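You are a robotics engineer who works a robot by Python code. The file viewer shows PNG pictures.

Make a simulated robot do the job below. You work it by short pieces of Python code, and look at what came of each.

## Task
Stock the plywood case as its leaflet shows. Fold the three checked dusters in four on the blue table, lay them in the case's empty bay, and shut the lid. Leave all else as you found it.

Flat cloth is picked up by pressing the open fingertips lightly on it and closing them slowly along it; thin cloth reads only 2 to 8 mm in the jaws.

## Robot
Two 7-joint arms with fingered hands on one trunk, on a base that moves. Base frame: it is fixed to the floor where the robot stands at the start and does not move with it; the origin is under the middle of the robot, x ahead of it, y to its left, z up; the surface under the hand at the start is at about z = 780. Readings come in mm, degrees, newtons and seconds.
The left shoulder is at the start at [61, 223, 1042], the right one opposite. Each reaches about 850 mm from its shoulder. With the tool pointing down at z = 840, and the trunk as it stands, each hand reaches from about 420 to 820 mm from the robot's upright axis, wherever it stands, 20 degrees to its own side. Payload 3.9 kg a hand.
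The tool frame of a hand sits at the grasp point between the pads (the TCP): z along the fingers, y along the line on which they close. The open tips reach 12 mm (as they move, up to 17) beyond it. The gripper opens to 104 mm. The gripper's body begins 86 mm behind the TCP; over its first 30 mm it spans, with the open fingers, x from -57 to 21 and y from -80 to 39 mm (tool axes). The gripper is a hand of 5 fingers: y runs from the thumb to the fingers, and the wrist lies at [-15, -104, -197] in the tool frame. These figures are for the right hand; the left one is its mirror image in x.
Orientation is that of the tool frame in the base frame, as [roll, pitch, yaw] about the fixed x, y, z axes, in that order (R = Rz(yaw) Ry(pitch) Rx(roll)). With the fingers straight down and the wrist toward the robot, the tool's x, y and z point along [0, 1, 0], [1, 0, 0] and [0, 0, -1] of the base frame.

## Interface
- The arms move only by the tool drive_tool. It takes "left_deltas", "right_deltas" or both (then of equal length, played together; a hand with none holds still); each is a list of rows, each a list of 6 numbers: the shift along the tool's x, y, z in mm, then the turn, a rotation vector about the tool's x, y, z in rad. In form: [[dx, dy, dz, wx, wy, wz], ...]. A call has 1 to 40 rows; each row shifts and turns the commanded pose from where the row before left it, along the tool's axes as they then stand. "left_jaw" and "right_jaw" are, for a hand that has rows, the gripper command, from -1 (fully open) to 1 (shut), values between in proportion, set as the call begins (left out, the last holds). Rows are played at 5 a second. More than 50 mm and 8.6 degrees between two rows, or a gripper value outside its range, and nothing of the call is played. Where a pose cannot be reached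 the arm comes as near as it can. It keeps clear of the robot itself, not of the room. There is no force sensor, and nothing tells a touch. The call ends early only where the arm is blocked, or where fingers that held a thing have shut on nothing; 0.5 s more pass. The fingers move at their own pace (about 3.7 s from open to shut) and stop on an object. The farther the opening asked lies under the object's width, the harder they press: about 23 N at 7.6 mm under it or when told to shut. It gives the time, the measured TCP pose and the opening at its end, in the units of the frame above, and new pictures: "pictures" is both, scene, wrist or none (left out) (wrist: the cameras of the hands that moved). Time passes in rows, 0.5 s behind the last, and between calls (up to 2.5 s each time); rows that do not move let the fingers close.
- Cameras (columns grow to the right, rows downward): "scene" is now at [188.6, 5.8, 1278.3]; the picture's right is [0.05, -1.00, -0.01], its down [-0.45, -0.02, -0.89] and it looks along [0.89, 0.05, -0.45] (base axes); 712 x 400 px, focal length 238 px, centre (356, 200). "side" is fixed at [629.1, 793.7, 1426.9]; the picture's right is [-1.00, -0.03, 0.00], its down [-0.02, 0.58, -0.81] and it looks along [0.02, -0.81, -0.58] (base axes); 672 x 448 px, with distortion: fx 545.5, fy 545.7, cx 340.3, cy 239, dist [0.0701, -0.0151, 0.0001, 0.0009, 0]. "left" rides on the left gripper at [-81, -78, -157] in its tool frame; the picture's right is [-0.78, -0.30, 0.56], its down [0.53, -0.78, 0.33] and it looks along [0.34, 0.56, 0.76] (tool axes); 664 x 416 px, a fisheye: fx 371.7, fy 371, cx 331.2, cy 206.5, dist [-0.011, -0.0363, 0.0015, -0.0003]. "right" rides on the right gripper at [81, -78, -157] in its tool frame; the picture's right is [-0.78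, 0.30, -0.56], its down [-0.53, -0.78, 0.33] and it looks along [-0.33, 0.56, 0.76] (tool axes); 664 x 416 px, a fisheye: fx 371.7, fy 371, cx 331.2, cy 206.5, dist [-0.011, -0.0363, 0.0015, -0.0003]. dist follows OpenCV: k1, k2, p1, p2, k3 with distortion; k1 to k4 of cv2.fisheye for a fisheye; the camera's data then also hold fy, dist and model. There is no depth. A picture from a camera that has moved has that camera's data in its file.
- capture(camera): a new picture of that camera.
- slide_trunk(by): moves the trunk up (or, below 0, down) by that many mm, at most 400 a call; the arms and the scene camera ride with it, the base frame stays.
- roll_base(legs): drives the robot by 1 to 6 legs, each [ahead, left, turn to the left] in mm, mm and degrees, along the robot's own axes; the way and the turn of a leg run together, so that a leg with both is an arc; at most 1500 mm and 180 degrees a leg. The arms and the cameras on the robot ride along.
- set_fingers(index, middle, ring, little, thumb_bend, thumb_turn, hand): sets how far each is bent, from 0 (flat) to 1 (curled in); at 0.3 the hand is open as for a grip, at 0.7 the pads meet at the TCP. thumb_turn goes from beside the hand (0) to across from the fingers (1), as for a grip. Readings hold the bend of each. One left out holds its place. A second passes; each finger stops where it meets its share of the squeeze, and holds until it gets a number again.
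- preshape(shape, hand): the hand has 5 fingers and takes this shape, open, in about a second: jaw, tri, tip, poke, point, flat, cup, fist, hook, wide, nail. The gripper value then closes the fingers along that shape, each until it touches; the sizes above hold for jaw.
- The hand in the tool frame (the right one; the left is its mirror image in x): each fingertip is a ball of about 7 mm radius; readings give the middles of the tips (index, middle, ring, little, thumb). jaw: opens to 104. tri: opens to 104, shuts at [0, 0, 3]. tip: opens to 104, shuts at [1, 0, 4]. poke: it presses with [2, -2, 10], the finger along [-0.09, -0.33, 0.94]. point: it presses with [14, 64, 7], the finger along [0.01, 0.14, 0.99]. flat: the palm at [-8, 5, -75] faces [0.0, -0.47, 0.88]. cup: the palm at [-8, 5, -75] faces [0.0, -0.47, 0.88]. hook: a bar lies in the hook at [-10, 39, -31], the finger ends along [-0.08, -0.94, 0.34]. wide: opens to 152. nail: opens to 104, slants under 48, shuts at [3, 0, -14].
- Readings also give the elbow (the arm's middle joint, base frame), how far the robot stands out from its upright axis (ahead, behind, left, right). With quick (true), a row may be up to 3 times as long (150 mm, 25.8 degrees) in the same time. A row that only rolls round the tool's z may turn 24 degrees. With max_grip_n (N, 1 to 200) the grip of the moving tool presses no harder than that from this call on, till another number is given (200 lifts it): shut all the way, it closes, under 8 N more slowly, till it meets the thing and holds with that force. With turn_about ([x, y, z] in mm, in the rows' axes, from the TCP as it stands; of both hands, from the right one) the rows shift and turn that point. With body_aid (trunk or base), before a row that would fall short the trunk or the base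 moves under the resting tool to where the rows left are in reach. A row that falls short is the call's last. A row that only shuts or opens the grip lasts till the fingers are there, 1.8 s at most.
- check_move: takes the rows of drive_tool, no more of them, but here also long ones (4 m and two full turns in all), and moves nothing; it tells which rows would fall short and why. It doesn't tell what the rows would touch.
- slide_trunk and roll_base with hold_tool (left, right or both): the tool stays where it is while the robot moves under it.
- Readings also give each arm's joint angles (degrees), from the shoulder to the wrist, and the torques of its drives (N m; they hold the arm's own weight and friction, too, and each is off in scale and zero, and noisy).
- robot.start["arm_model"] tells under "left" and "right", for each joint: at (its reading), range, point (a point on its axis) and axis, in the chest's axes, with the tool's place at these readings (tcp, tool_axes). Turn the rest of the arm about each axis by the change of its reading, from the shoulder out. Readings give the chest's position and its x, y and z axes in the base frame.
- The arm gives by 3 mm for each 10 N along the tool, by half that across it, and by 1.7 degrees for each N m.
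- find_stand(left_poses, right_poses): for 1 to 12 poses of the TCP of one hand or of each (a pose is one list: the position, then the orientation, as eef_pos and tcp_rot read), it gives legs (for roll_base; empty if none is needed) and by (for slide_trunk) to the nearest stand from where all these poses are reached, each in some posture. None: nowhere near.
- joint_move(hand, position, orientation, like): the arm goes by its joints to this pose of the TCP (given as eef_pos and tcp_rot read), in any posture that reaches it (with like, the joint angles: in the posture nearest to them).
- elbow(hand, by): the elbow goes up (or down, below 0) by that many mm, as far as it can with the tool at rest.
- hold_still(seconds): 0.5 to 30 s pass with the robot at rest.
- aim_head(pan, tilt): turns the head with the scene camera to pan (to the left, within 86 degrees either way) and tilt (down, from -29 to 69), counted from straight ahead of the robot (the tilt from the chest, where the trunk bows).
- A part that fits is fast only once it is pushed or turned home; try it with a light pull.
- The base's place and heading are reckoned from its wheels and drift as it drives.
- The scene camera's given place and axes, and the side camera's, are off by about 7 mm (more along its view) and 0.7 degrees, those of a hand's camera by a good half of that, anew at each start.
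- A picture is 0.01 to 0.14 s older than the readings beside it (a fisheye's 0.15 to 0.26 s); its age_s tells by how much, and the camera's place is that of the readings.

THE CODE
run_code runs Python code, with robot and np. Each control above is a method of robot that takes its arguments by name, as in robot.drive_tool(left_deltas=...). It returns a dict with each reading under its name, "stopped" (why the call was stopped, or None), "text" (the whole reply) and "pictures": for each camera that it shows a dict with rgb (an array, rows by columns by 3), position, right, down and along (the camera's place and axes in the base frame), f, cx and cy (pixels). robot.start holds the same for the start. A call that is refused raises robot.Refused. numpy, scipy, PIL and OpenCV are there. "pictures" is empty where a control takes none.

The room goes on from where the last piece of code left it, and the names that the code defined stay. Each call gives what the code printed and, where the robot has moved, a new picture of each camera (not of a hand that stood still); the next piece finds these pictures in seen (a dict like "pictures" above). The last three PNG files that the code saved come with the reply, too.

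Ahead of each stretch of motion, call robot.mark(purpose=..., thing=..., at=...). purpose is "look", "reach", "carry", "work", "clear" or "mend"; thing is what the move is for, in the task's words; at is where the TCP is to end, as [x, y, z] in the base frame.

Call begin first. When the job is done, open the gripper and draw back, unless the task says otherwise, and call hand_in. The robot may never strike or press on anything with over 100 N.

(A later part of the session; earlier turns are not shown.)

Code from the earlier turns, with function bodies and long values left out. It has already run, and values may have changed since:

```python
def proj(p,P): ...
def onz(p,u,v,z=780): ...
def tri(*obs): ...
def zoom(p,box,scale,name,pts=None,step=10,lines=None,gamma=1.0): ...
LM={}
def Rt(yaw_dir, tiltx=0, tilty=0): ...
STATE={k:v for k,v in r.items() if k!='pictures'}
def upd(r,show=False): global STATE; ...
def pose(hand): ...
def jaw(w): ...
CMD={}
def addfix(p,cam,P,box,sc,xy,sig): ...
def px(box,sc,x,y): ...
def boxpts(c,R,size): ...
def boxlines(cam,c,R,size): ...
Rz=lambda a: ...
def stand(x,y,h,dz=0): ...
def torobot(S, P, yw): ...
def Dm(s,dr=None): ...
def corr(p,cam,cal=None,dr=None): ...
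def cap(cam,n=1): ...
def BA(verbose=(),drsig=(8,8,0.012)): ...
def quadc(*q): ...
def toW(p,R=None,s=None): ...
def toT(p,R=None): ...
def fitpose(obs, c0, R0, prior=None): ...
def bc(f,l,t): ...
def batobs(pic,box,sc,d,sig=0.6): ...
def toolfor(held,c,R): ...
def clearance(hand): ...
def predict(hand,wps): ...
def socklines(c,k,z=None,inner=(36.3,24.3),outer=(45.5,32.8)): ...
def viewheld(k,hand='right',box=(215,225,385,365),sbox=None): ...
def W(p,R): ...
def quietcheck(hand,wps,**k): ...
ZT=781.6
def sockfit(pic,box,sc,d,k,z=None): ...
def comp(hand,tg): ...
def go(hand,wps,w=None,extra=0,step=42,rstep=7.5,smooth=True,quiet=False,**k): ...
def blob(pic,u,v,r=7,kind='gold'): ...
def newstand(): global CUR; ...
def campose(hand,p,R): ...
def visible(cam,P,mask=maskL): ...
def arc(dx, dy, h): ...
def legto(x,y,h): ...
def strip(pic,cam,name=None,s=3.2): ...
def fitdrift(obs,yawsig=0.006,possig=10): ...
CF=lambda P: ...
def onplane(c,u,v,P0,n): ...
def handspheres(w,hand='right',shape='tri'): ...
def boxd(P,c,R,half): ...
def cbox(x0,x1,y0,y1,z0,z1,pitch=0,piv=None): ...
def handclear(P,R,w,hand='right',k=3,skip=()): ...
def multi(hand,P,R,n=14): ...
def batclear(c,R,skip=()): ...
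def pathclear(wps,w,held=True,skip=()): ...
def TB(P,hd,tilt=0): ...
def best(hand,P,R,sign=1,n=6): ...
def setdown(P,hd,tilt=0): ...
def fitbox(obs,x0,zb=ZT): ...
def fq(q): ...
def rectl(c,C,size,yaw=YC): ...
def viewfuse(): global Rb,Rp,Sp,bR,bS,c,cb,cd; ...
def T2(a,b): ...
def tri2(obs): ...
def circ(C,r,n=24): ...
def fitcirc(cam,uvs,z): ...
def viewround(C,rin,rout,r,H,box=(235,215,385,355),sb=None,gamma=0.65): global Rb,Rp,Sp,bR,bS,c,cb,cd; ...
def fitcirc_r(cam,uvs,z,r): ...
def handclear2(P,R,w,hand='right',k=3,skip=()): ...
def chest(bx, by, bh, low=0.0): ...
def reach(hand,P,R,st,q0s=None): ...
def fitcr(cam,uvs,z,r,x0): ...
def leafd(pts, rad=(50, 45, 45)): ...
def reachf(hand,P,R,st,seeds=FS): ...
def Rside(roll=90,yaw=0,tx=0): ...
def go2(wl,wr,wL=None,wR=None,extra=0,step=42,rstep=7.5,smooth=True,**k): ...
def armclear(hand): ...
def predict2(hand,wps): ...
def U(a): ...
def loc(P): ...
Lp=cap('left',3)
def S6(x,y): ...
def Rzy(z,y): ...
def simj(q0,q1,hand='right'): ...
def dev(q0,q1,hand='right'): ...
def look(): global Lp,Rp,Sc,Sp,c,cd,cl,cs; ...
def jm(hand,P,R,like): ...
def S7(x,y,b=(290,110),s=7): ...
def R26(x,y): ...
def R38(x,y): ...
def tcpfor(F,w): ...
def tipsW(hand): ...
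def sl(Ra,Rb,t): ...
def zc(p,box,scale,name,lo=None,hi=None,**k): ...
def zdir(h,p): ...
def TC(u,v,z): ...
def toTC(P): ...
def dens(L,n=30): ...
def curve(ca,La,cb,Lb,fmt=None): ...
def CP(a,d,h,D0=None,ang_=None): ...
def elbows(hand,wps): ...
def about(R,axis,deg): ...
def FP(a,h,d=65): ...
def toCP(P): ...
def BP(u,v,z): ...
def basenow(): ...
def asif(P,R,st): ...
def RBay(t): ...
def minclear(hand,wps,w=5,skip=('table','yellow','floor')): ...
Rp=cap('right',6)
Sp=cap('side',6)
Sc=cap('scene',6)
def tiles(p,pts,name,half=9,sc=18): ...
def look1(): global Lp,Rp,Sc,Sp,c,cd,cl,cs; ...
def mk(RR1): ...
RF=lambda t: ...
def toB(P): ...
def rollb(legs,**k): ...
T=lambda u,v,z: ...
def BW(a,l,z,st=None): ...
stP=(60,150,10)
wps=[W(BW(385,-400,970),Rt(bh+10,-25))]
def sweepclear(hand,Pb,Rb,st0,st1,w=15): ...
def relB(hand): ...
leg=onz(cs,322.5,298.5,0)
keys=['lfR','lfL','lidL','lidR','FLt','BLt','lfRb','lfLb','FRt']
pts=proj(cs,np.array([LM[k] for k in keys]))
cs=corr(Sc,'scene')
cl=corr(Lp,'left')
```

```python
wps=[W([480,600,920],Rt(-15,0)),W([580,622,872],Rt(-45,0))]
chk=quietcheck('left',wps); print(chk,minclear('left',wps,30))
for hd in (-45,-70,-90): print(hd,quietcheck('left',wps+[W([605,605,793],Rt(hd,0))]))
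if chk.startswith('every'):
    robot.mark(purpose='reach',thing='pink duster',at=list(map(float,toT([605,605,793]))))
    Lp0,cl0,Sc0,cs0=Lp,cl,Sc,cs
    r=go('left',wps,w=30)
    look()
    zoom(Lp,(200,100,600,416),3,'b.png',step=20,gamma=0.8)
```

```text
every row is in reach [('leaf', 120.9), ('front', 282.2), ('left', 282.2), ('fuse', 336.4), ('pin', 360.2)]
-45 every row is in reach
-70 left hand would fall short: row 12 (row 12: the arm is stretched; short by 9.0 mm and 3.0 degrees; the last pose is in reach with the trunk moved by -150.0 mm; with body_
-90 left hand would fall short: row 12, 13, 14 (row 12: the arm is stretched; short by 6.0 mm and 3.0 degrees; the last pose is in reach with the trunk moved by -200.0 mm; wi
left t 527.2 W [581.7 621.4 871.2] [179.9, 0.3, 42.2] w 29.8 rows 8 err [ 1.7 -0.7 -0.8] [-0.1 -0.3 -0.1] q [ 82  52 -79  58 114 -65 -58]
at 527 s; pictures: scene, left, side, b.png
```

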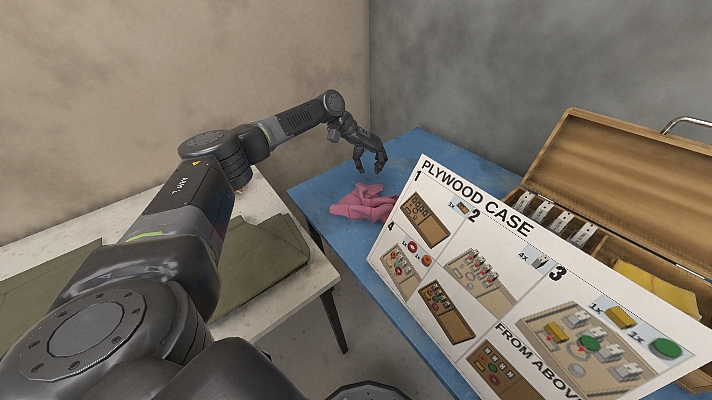

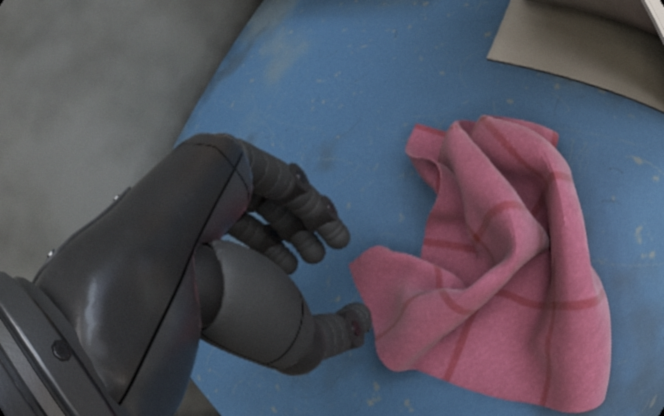

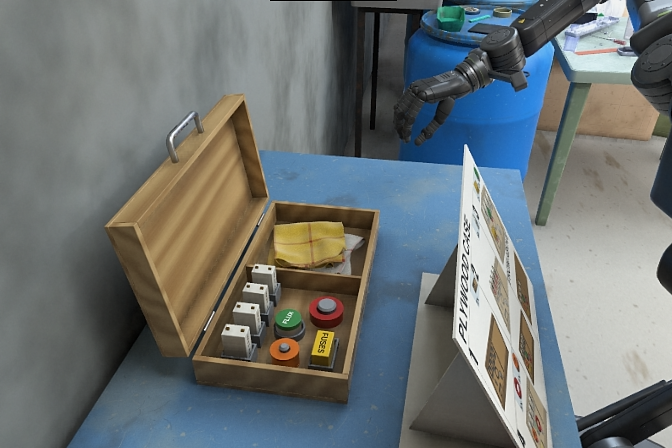

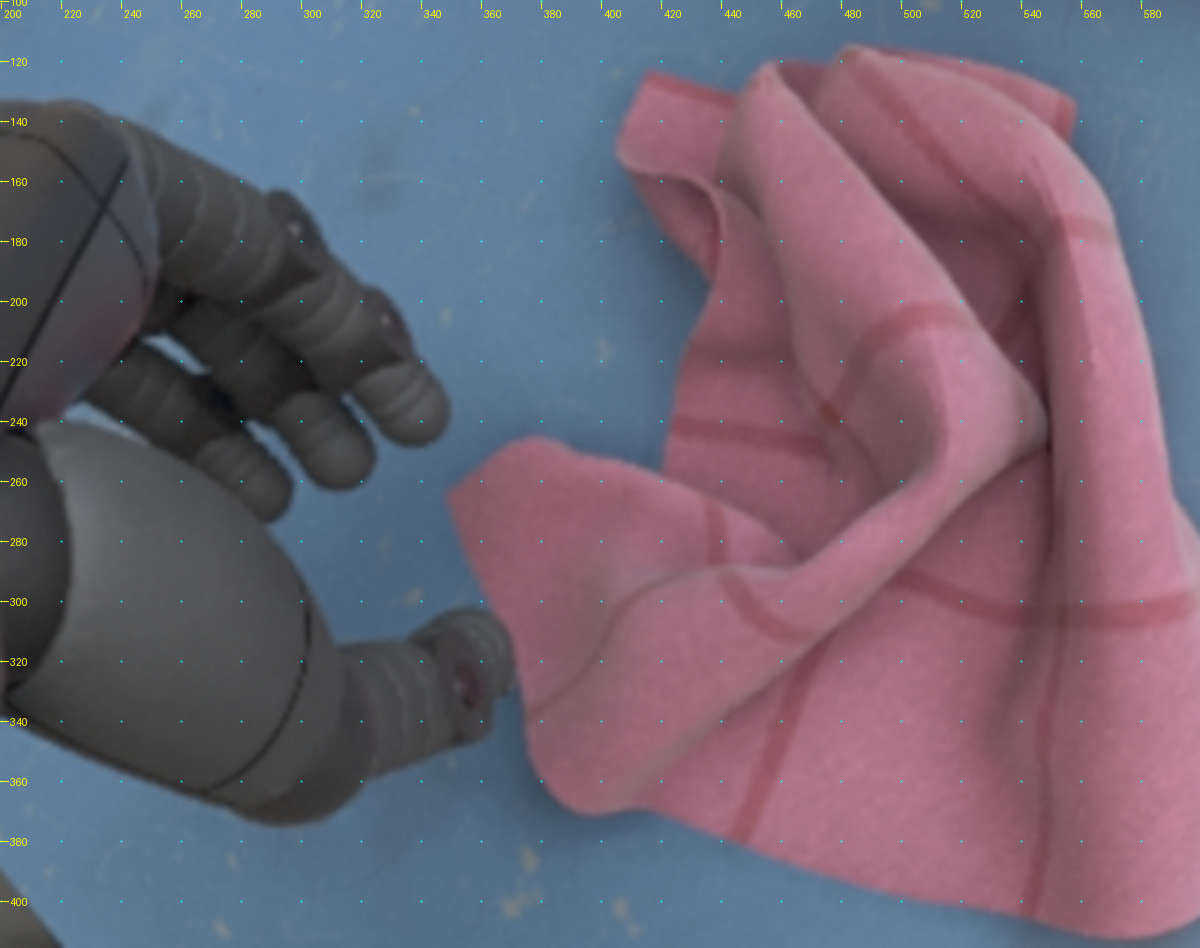

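```python
for n,a,b in [('corner',(353.5,105.7),(349,264.5)),('roll end',(366,110),(378,247)),('roll end bot',(370,117),(391,251)),('line1 right',(370,144),(437,268)),('line1 valley',(357,154),(439,288)),('line2 edge',(326.5,190.5),(447,380)),('line1 edge',(325,146.5),(375,338)),('B',(442,75),(417,124)),('A',(477,152),(557,134)),('line edge far',(382,129),(423,241))]:
    X,e=tri((cl0,*a),(cl,*b)); print(n,X,e)
zc(Lp,(335,225,475,345),8,'b.png',step=10)
look()
zc(Sc,(345,150,405,210),16,'a.png',step=10)
```

```text
corner [633.3 611.8 787. ] [[0.1, -1.5], [1.6, 1.8]]
roll end [610.3 593.3 794.4] [[0.1, -1.3], [1.4, 1.6]]
roll end bot [603.  592.7 787.8] [[0.1, -1.1], [1.2, 1.4]]
line1 right [562.4 596.4 793.2] [[0.4, -1.8], [1.8, 2.5]]
line1 valley [552.6 609.8 800.8] [[0.9, -3.2], [3.3, 4.6]]
line2 edge [532.2 664.8 783.3] [[0.7, -1.2], [0.9, 2.2]]
line1 edge [588.2 655.5 791.8] [[0.6, -2.1], [2.1, 3.2]]
B [610.3 493.7 796.2] [[-0.1, -1.5], [1.6, 1.4]]
A [502.6 487.6 793.8] [[0.2, -0.9], [0.8, 1.0]]
line edge far [580.2 580.6 787.8] [[0.3, -2.2], [2.4, 2.8]]
at 527 s; pictures: b.png, a.png
```

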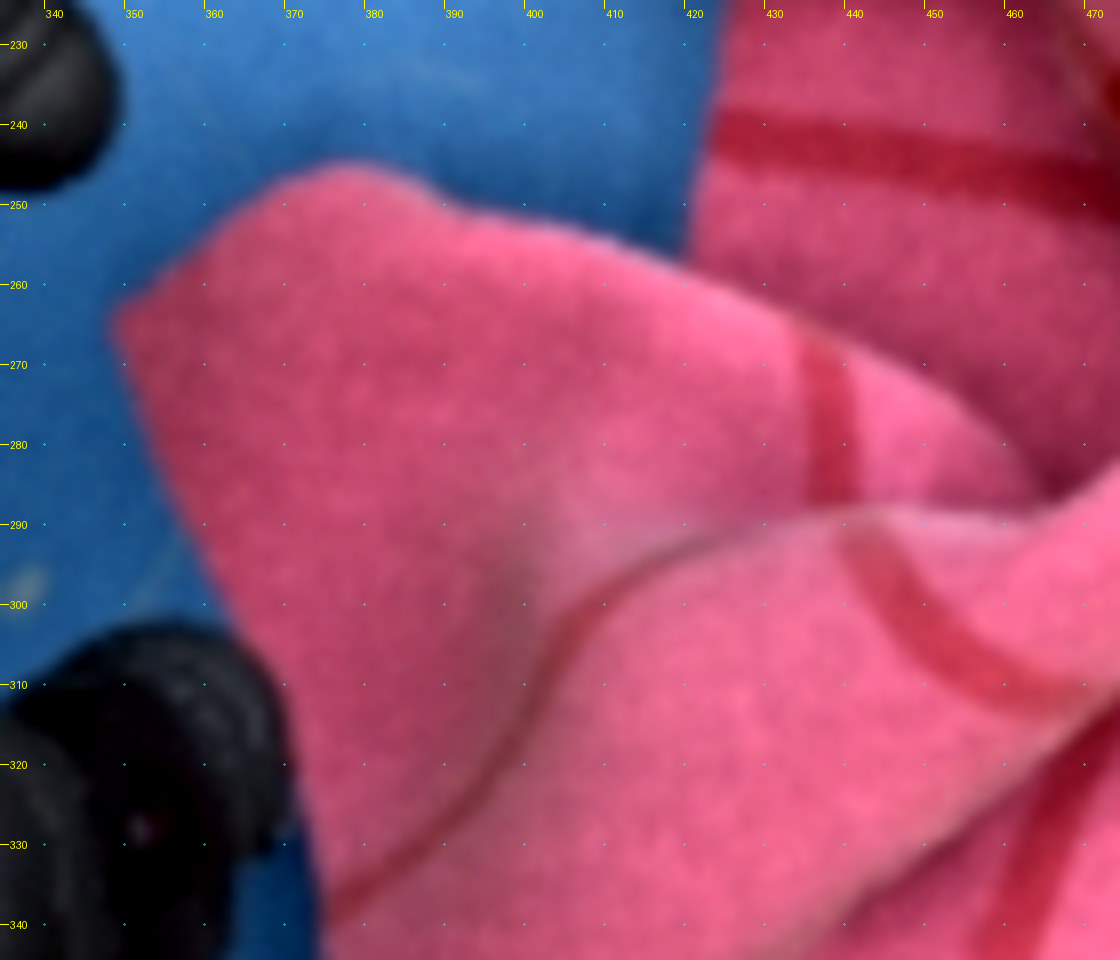

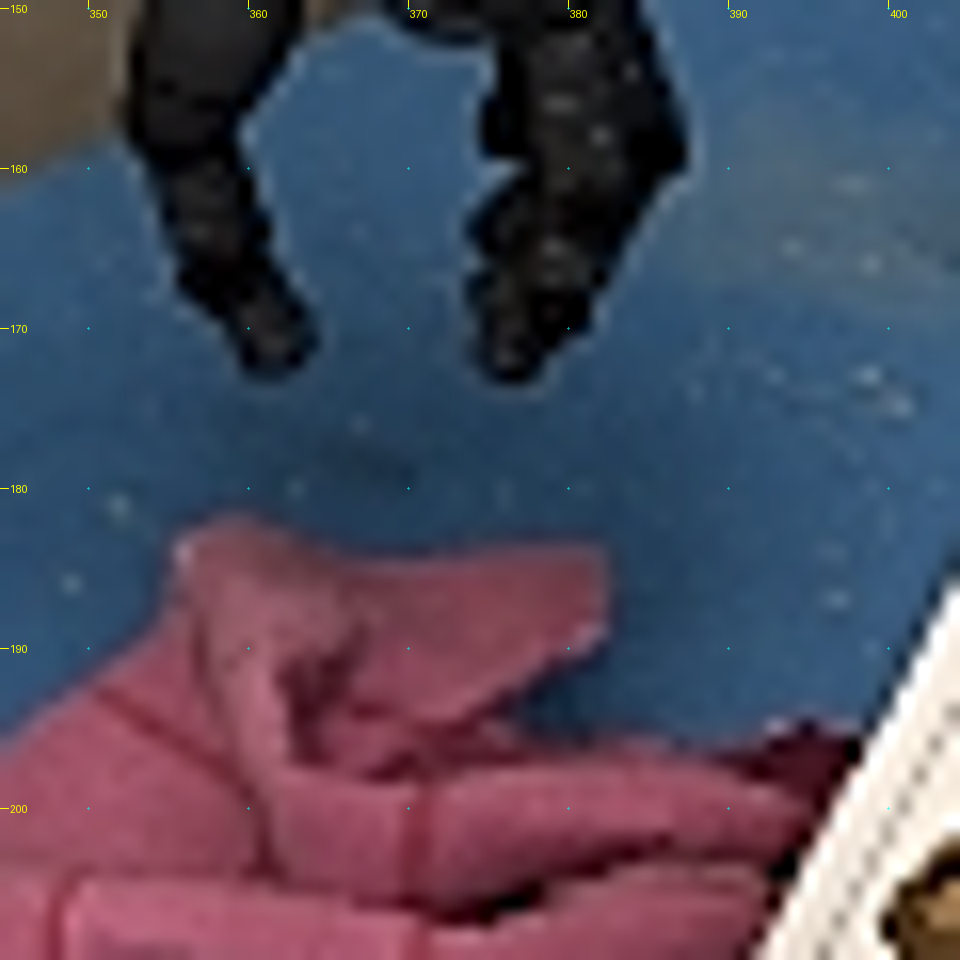

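```python
for uv in [(378,245),(391,251),(405,253),(420,258),(437,267),(455,276)]: print(uv,onz(cl,*uv,795).round(1),onz(cl,*uv,800).round(1))
for uv in [(366,109),(370,117),(370,125),(371,135),(371,150)]: print(uv,onz(cl0,*uv,792).round(1))
for hd,ty in [(-60,0),(-70,15),(-70,-15),(-80,20),(-80,-20)]:
    R=Rt(hd,0,ty); print(hd,ty,R[:,2].round(2),quietcheck('left',[W([598,602,830],R),W([600,602,792],R)])[:90],handclear(np.array([600,602,792]),R,28,hand='left',k=2,skip=('table',)))
print(STATE['left_fingertips'],STATE['left_shape'])
# table height as this hand sees it
print(tri((cl0,492,214),(cl,0,0)) if False else '')
```

```text
(378, 245) [612.  591.1 795. ] [609.1 591.7 800. ]
(391, 251) [600.4 592.7 795. ] [597.8 593.2 800. ]
(405, 253) [589.5 591.4 795. ] [587.1 592.  800. ]
(420, 258) [577.6 591.9 795. ] [575.4 592.5 800. ]
(437, 267) [563.8 594.7 795. ] [561.9 595.1 800. ]
(455, 276) [549.9 597.1 795. ] [548.3 597.5 800. ]
(366, 109) [612.1 594.5 792. ]
(370, 117) [597.8 591.5 792. ]
(370, 125) [586.6 593.4 792. ]
(371, 135) [572.5 594.5 792. ]
(371, 150) [553.  597.9 792. ]
-60 0 [ 0. -0. -1.] every row is in reach [('leaf', 165.0), ('front', 249.3)]
-70 15 [ 0.24  0.09 -0.97] every row is in reach [('leaf', 165.2), ('front', 246.4)]
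-70 -15 [-0.24 -0.09 -0.97] left hand would fall short: row 3, 4, 5 (row 3: the arm is stretched; short by 8.0 mm and  [('leaf', 202.8), ('front', 250.6)]
-80 20 [ 0.34  0.06 -0.94] every row is in reach [('leaf', 160.6), ('front', 248.5)]
-80 -20 [-0.34 -0.06 -0.94] left hand would fall short: row 3, 4, 5, 6, 7 (row 3: the arm is stretched; short by 3.0 m [('leaf', 202.5), ('front', 249.6)]
[[-6.6, 22.5, 4.3], [11.8, 22.1, 4.1], [28.2, 23.6, 0.9], [43.1, 22.8, -12.1], [-0.2, -22.9, 3.0]] jaw
at 527 s; pictures: scene, side
```

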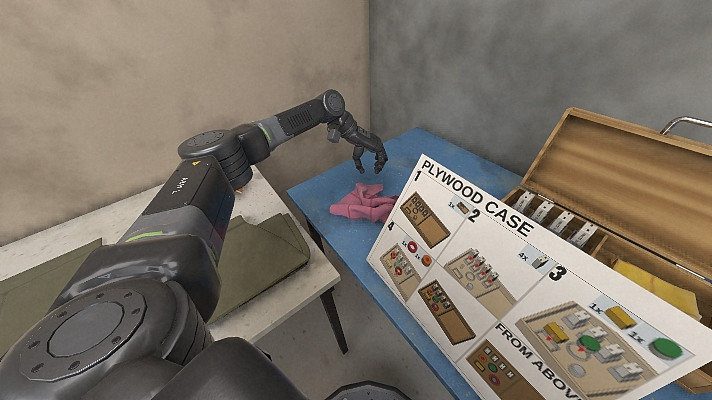

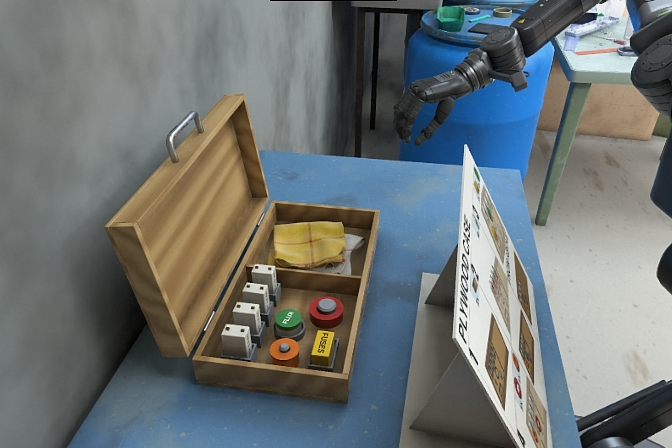

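```python
RK=Rt(-75,-4,15)
wps=[W([595,604,835],RK),W([598,602,806],RK)+(15,),W([598,602,794],RK)+(6,)]
chk=quietcheck('left',wps); print(chk)
if chk.startswith('every'):
    r=go('left',wps)
    print(tipsW('left').round(1))
    look()
    zoom(Lp,(250,170,500,390),4.5,'b.png',step=20,gamma=0.8)
    zc(Sc,(345,150,405,210),14,'a.png',step=10)
```

```text
every row is in reach
left t 529.6 W [598.6 601.9 794.4] [176.2, -15.0, 12.4] w 30.0 rows 9 err [ 0.6 -0.1  0.4] [ 0.3  0.  -0.3] q [  72   43  -72   44  121  -69 -104]
[[599.2 578.5 790. ]
 [616.1 583.6 794.9]
 [630.9 586.3 802.3]
 [641.2 590.8 818.7]
 [593.6 624.  790. ]]
at 530 s; pictures: scene, left, side, b.png, a.png
```

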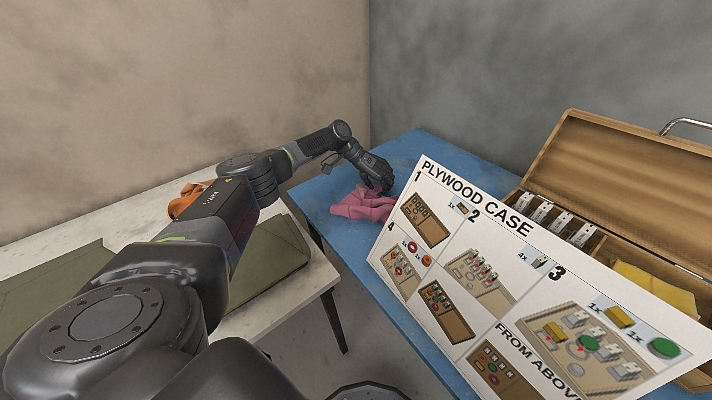

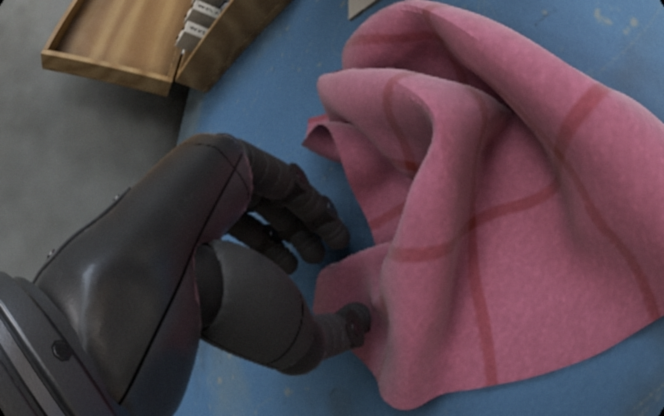

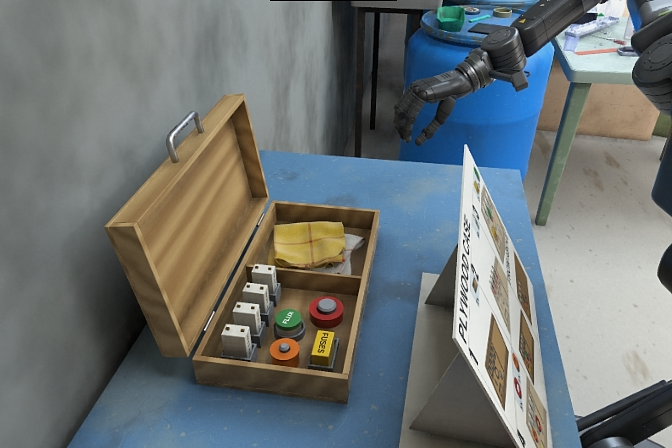

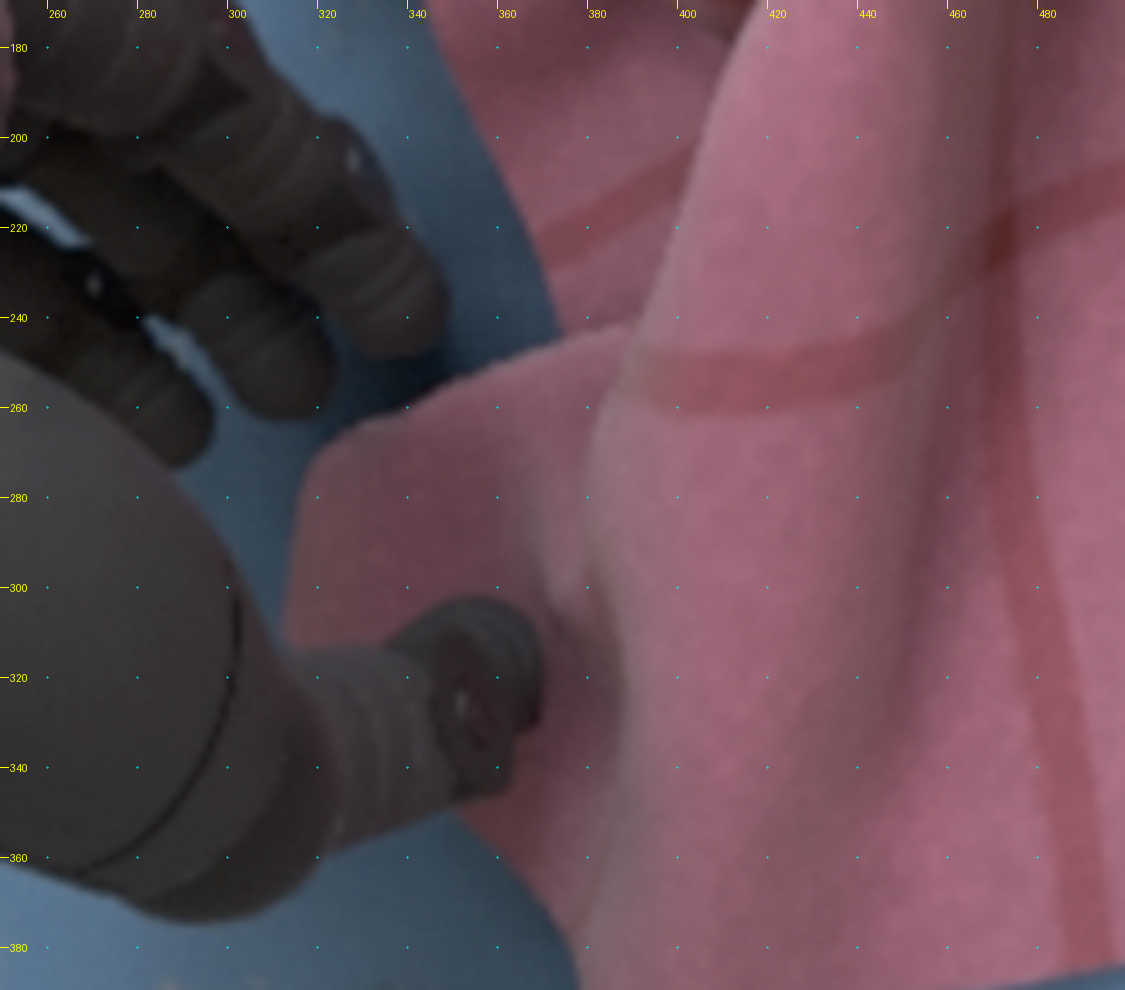

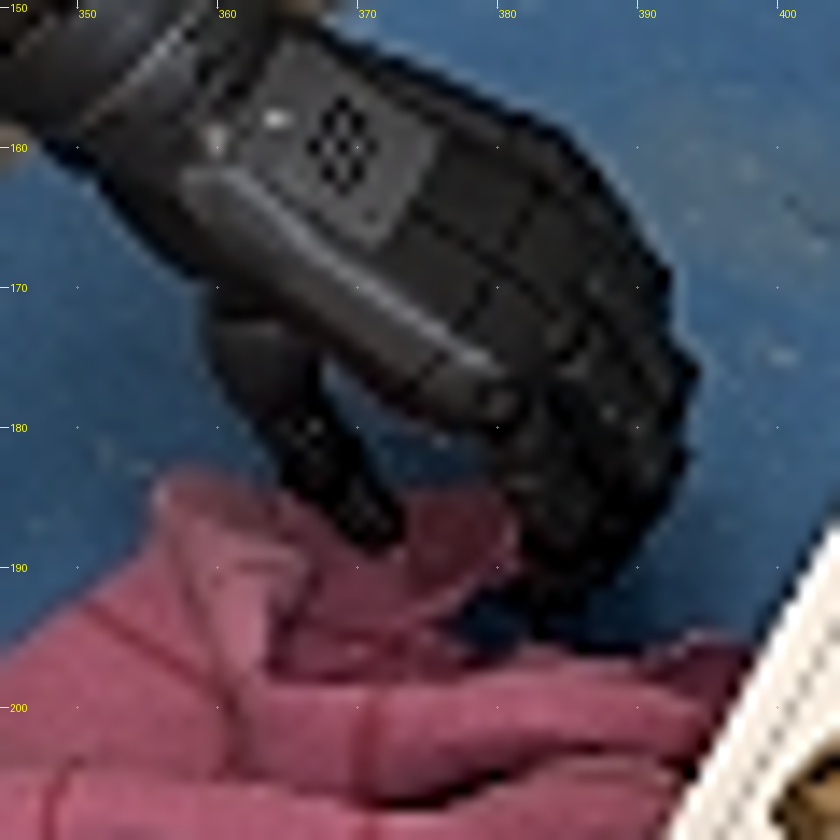

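```python
r=go('left',[W([598,602,793.5],RK)],w=0,extra=7,max_grip_n=7)
look1()
print(tipsW('left').round(1),STATE['left_bend'])
zoom(Lp,(250,170,500,390),4.5,'b.png',step=20,gamma=0.8)
```

```text
left t 533.1 W [599.2 601.6 794.3] [176.2, -15.0, 12.4] w 0.0 rows 8 err [ 1.2 -0.5  0.8] [ 0.3  0.  -0.3] q [  72   43  -72   44  121  -69 -104]
[[595.5 596.7 789.7]
 [610.7 603.7 792.7]
 [624.6 609.  801.9]
 [635.8 611.1 816.6]
 [599.2 611.4 789.5]] [0.69, 0.71, 0.72, 0.72, 0.7, 1.0]
at 533 s; pictures: scene, left, side, b.png
```

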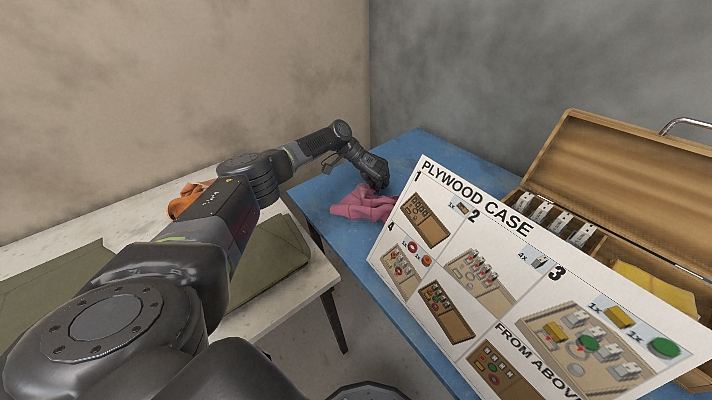

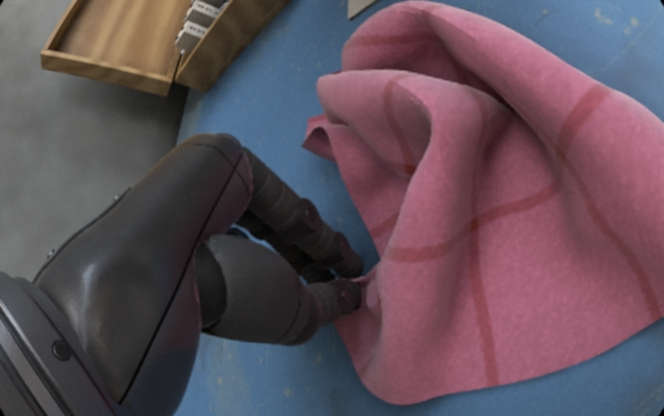

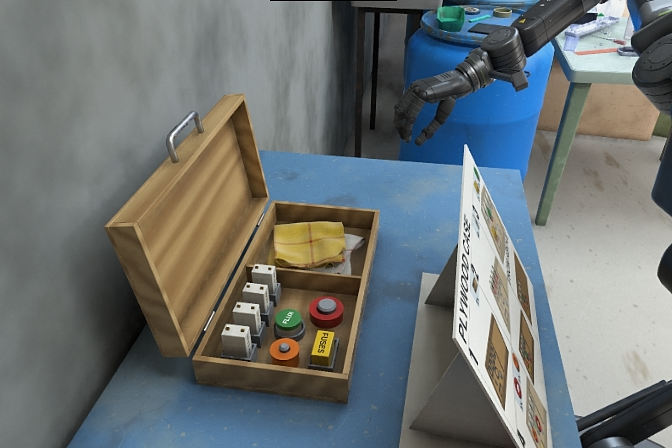

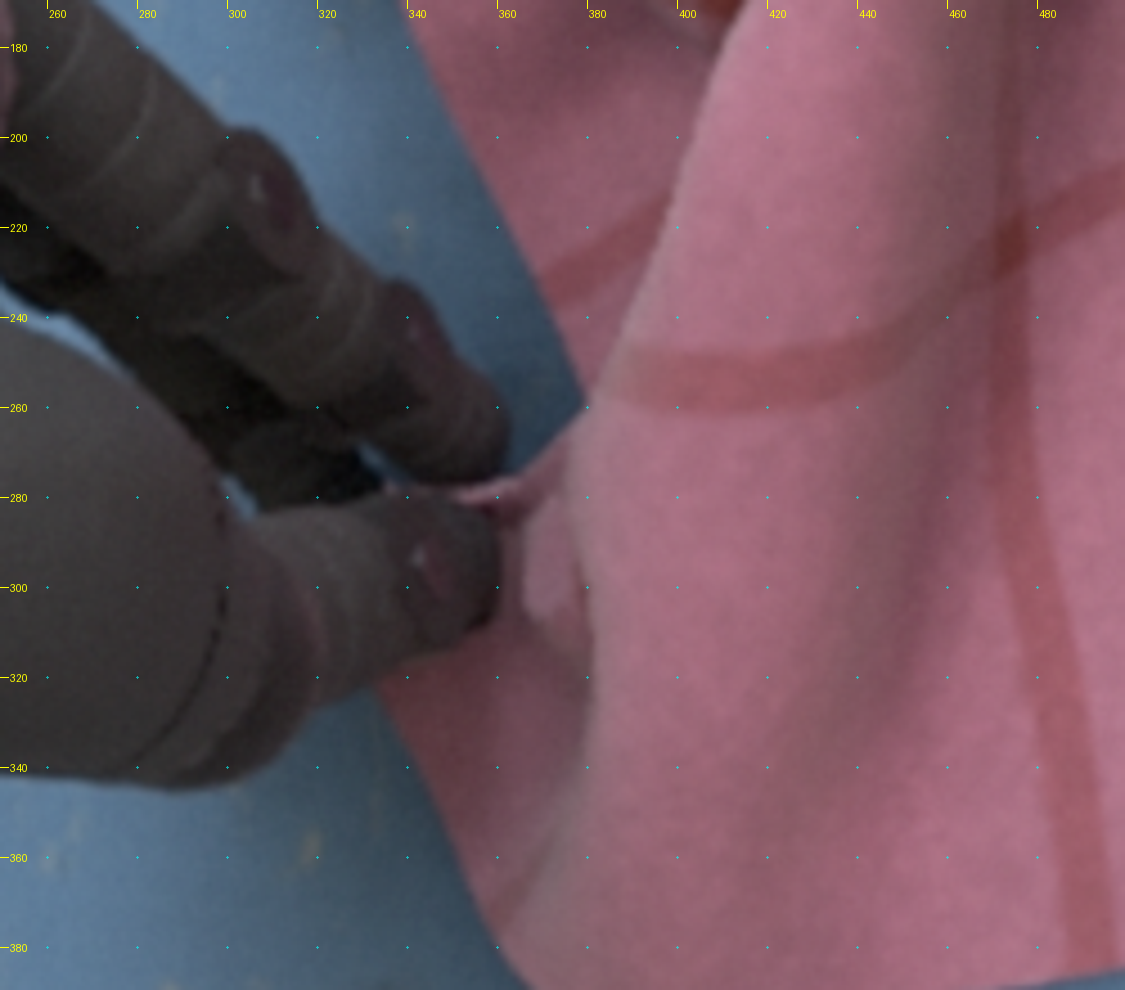

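```python
bh=basenow()[2]
wps=[W([596,604,815],RK)+(11,),W([560,605,920],Rt(-65,-8,10)),W([490,580,1070],Rt(-45,-18,4)),W(BW(412,320,1185),Rt(bh-35,-28))]
chk=quietcheck('left',wps); print(chk,minclear('left',wps,0),BW(412,320,1185))
if chk.startswith('every'):
    robot.mark(purpose='carry',thing='pink duster',at=list(map(float,wps[-1][0])))
    r=go('left',wps,w=0,max_grip_n=13)
    look1()
    zoom(Sc,(240,20,440,280),4,'a.png',step=20)
```

```text
every row is in reach [('leaf', 129.8), ('front', 264.6), ('left', 264.6), ('fuse', 319.4), ('pin', 345.9)] [ 411.01202058  542.58655061 1185.        ]
left t 536.9 W [ 411.1  542.4 1185.6] [151.8, 0.2, 62.4] w 0.0 rows 13 err [ 0.1 -0.2  0.6] [-0.2 -0.1 -0.3] q [ 98  90 -56 116 112 -58  -4]
at 537 s; pictures: scene, left, side, a.png
```

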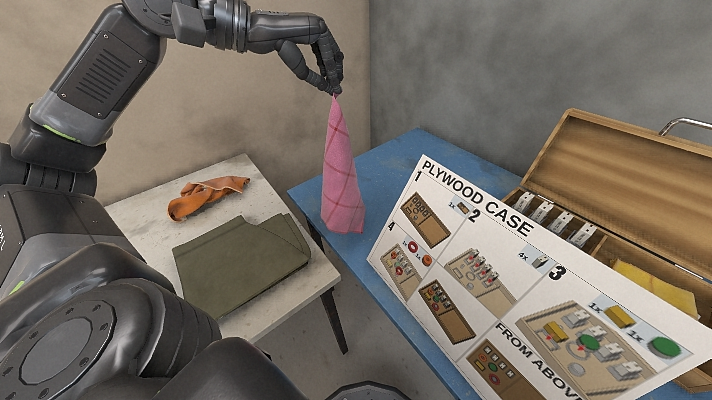

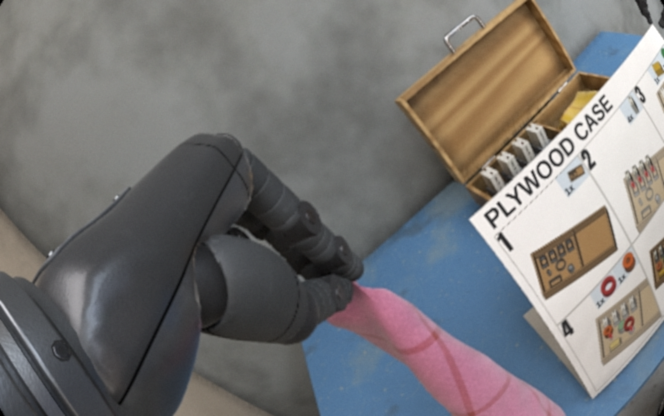

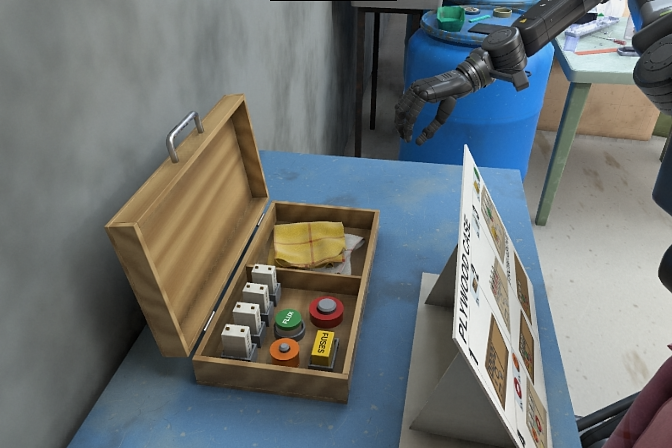

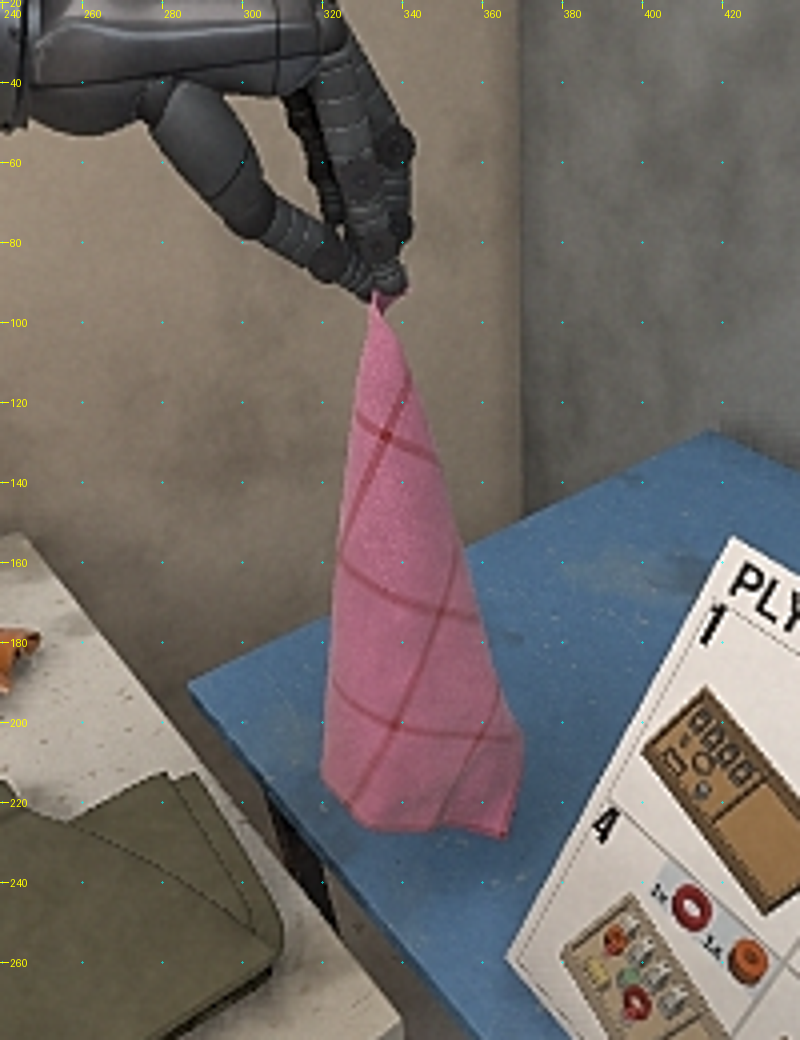

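```python
robot.mark(purpose='carry',thing='pink duster',at=list(map(float,toT([286,52,1185]))))
r=rollb([legto(-126,90,0),[0,-358,0]])
r=upd(robot.aim_head(pan=0,tilt=42))
look()
P_=[TC(0,0,ZT),LM['lfR'],LM['lfRb'],LM['lidR'],LM['FRt']]
pts=proj(cs,np.array(P_)); print(pts.round(1))
tiles(Sc,pts,'b.png',half=10,sc=12)
zoom(Sc,(0,0,712,400),1.8,'a.png',step=0)
```

```text
None [-137.3, -272.2, -3.1] [-128.2 -267.3   -0.2] 541.4
[[413.4 293.3]
 [226.3 141. ]
 [234.1 262. ]
 [318.1  74.1]
 [308.8 177.9]]
at 544 s; pictures: scene, right, left, side, t.png, b.png, a.png
```

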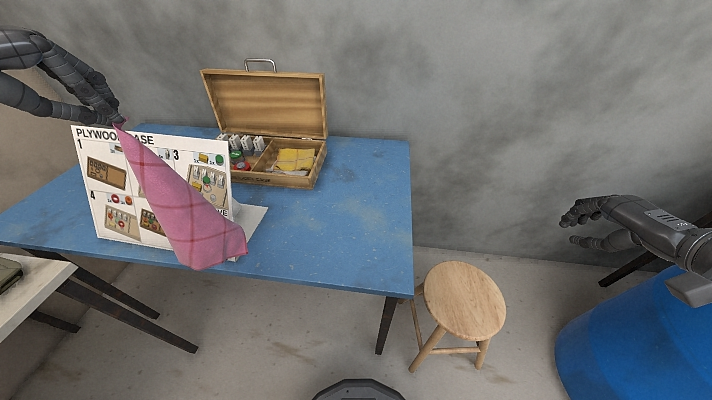

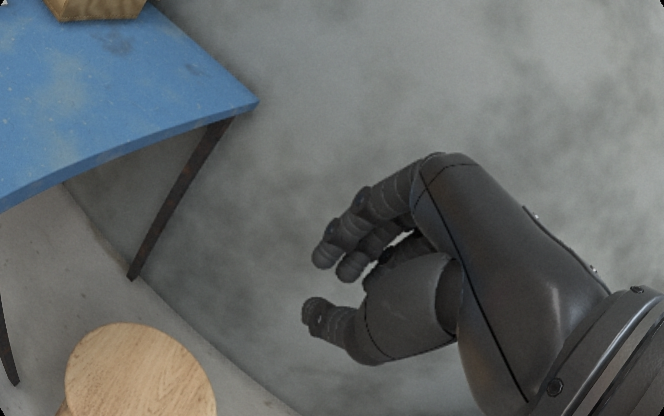

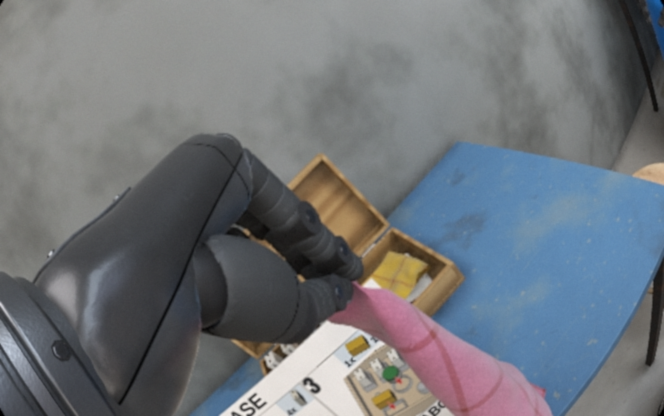

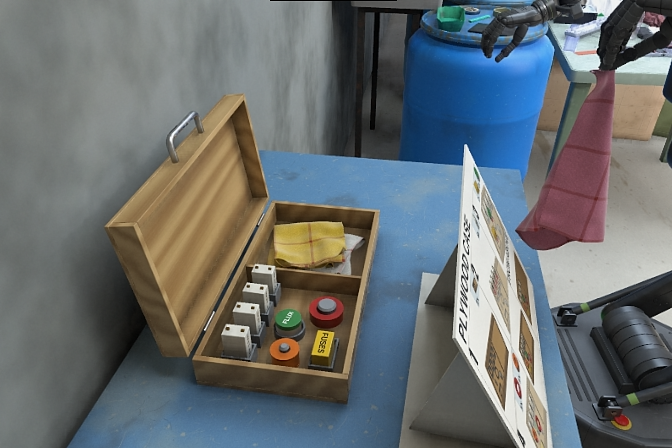

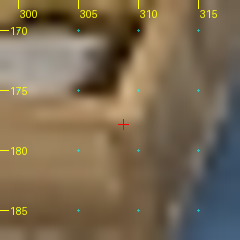

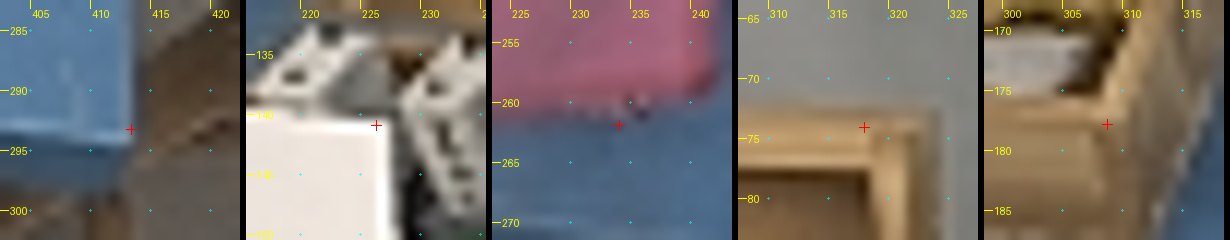

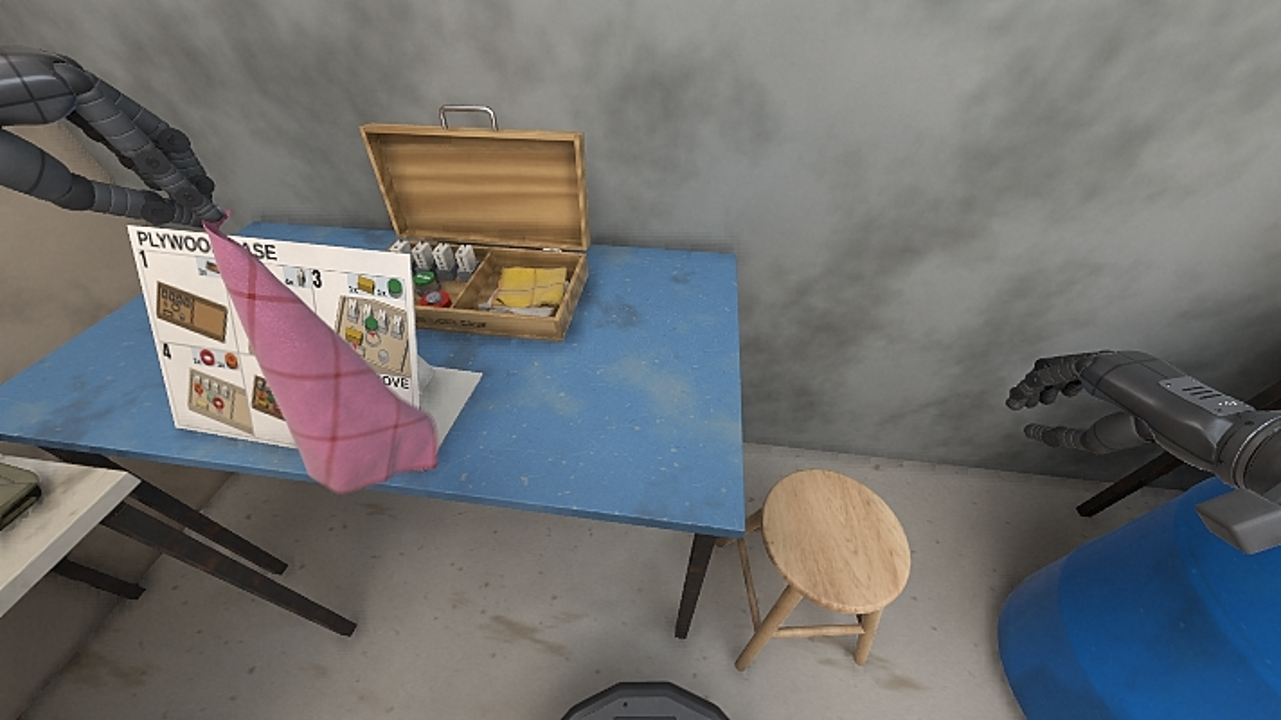

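```python
fitdrift([(Sc,TC(0,0,ZT),(413.4,294.3)),(Sc,LM['lfR'],(227.8,140.5))]); CMD.clear()
cs=corr(Sc,'scene');cl=corr(Lp,'left');c=corr(Rp,'right')
print(basenow(),toW(pose('left')[0]))
zc(Sp,(500,40,630,270),4.5,'c.png',step=20)
zc(Sc,(100,105,270,285),6,'a.png',step=20)
zc(Lp,(300,250,580,416),4,'b.png',step=20)
```

```text
drift [-7.3 45. ] 3.35 res px [ 0.3 -0.2 -0.3  0.1]
(np.float64(-127.37081683146495), np.float64(-269.9525030950805), np.float64(0.25453878779415096)) [ 287.17906805   48.95101358 1185.3       ]
at 544 s; pictures: c.png, a.png, b.png
```

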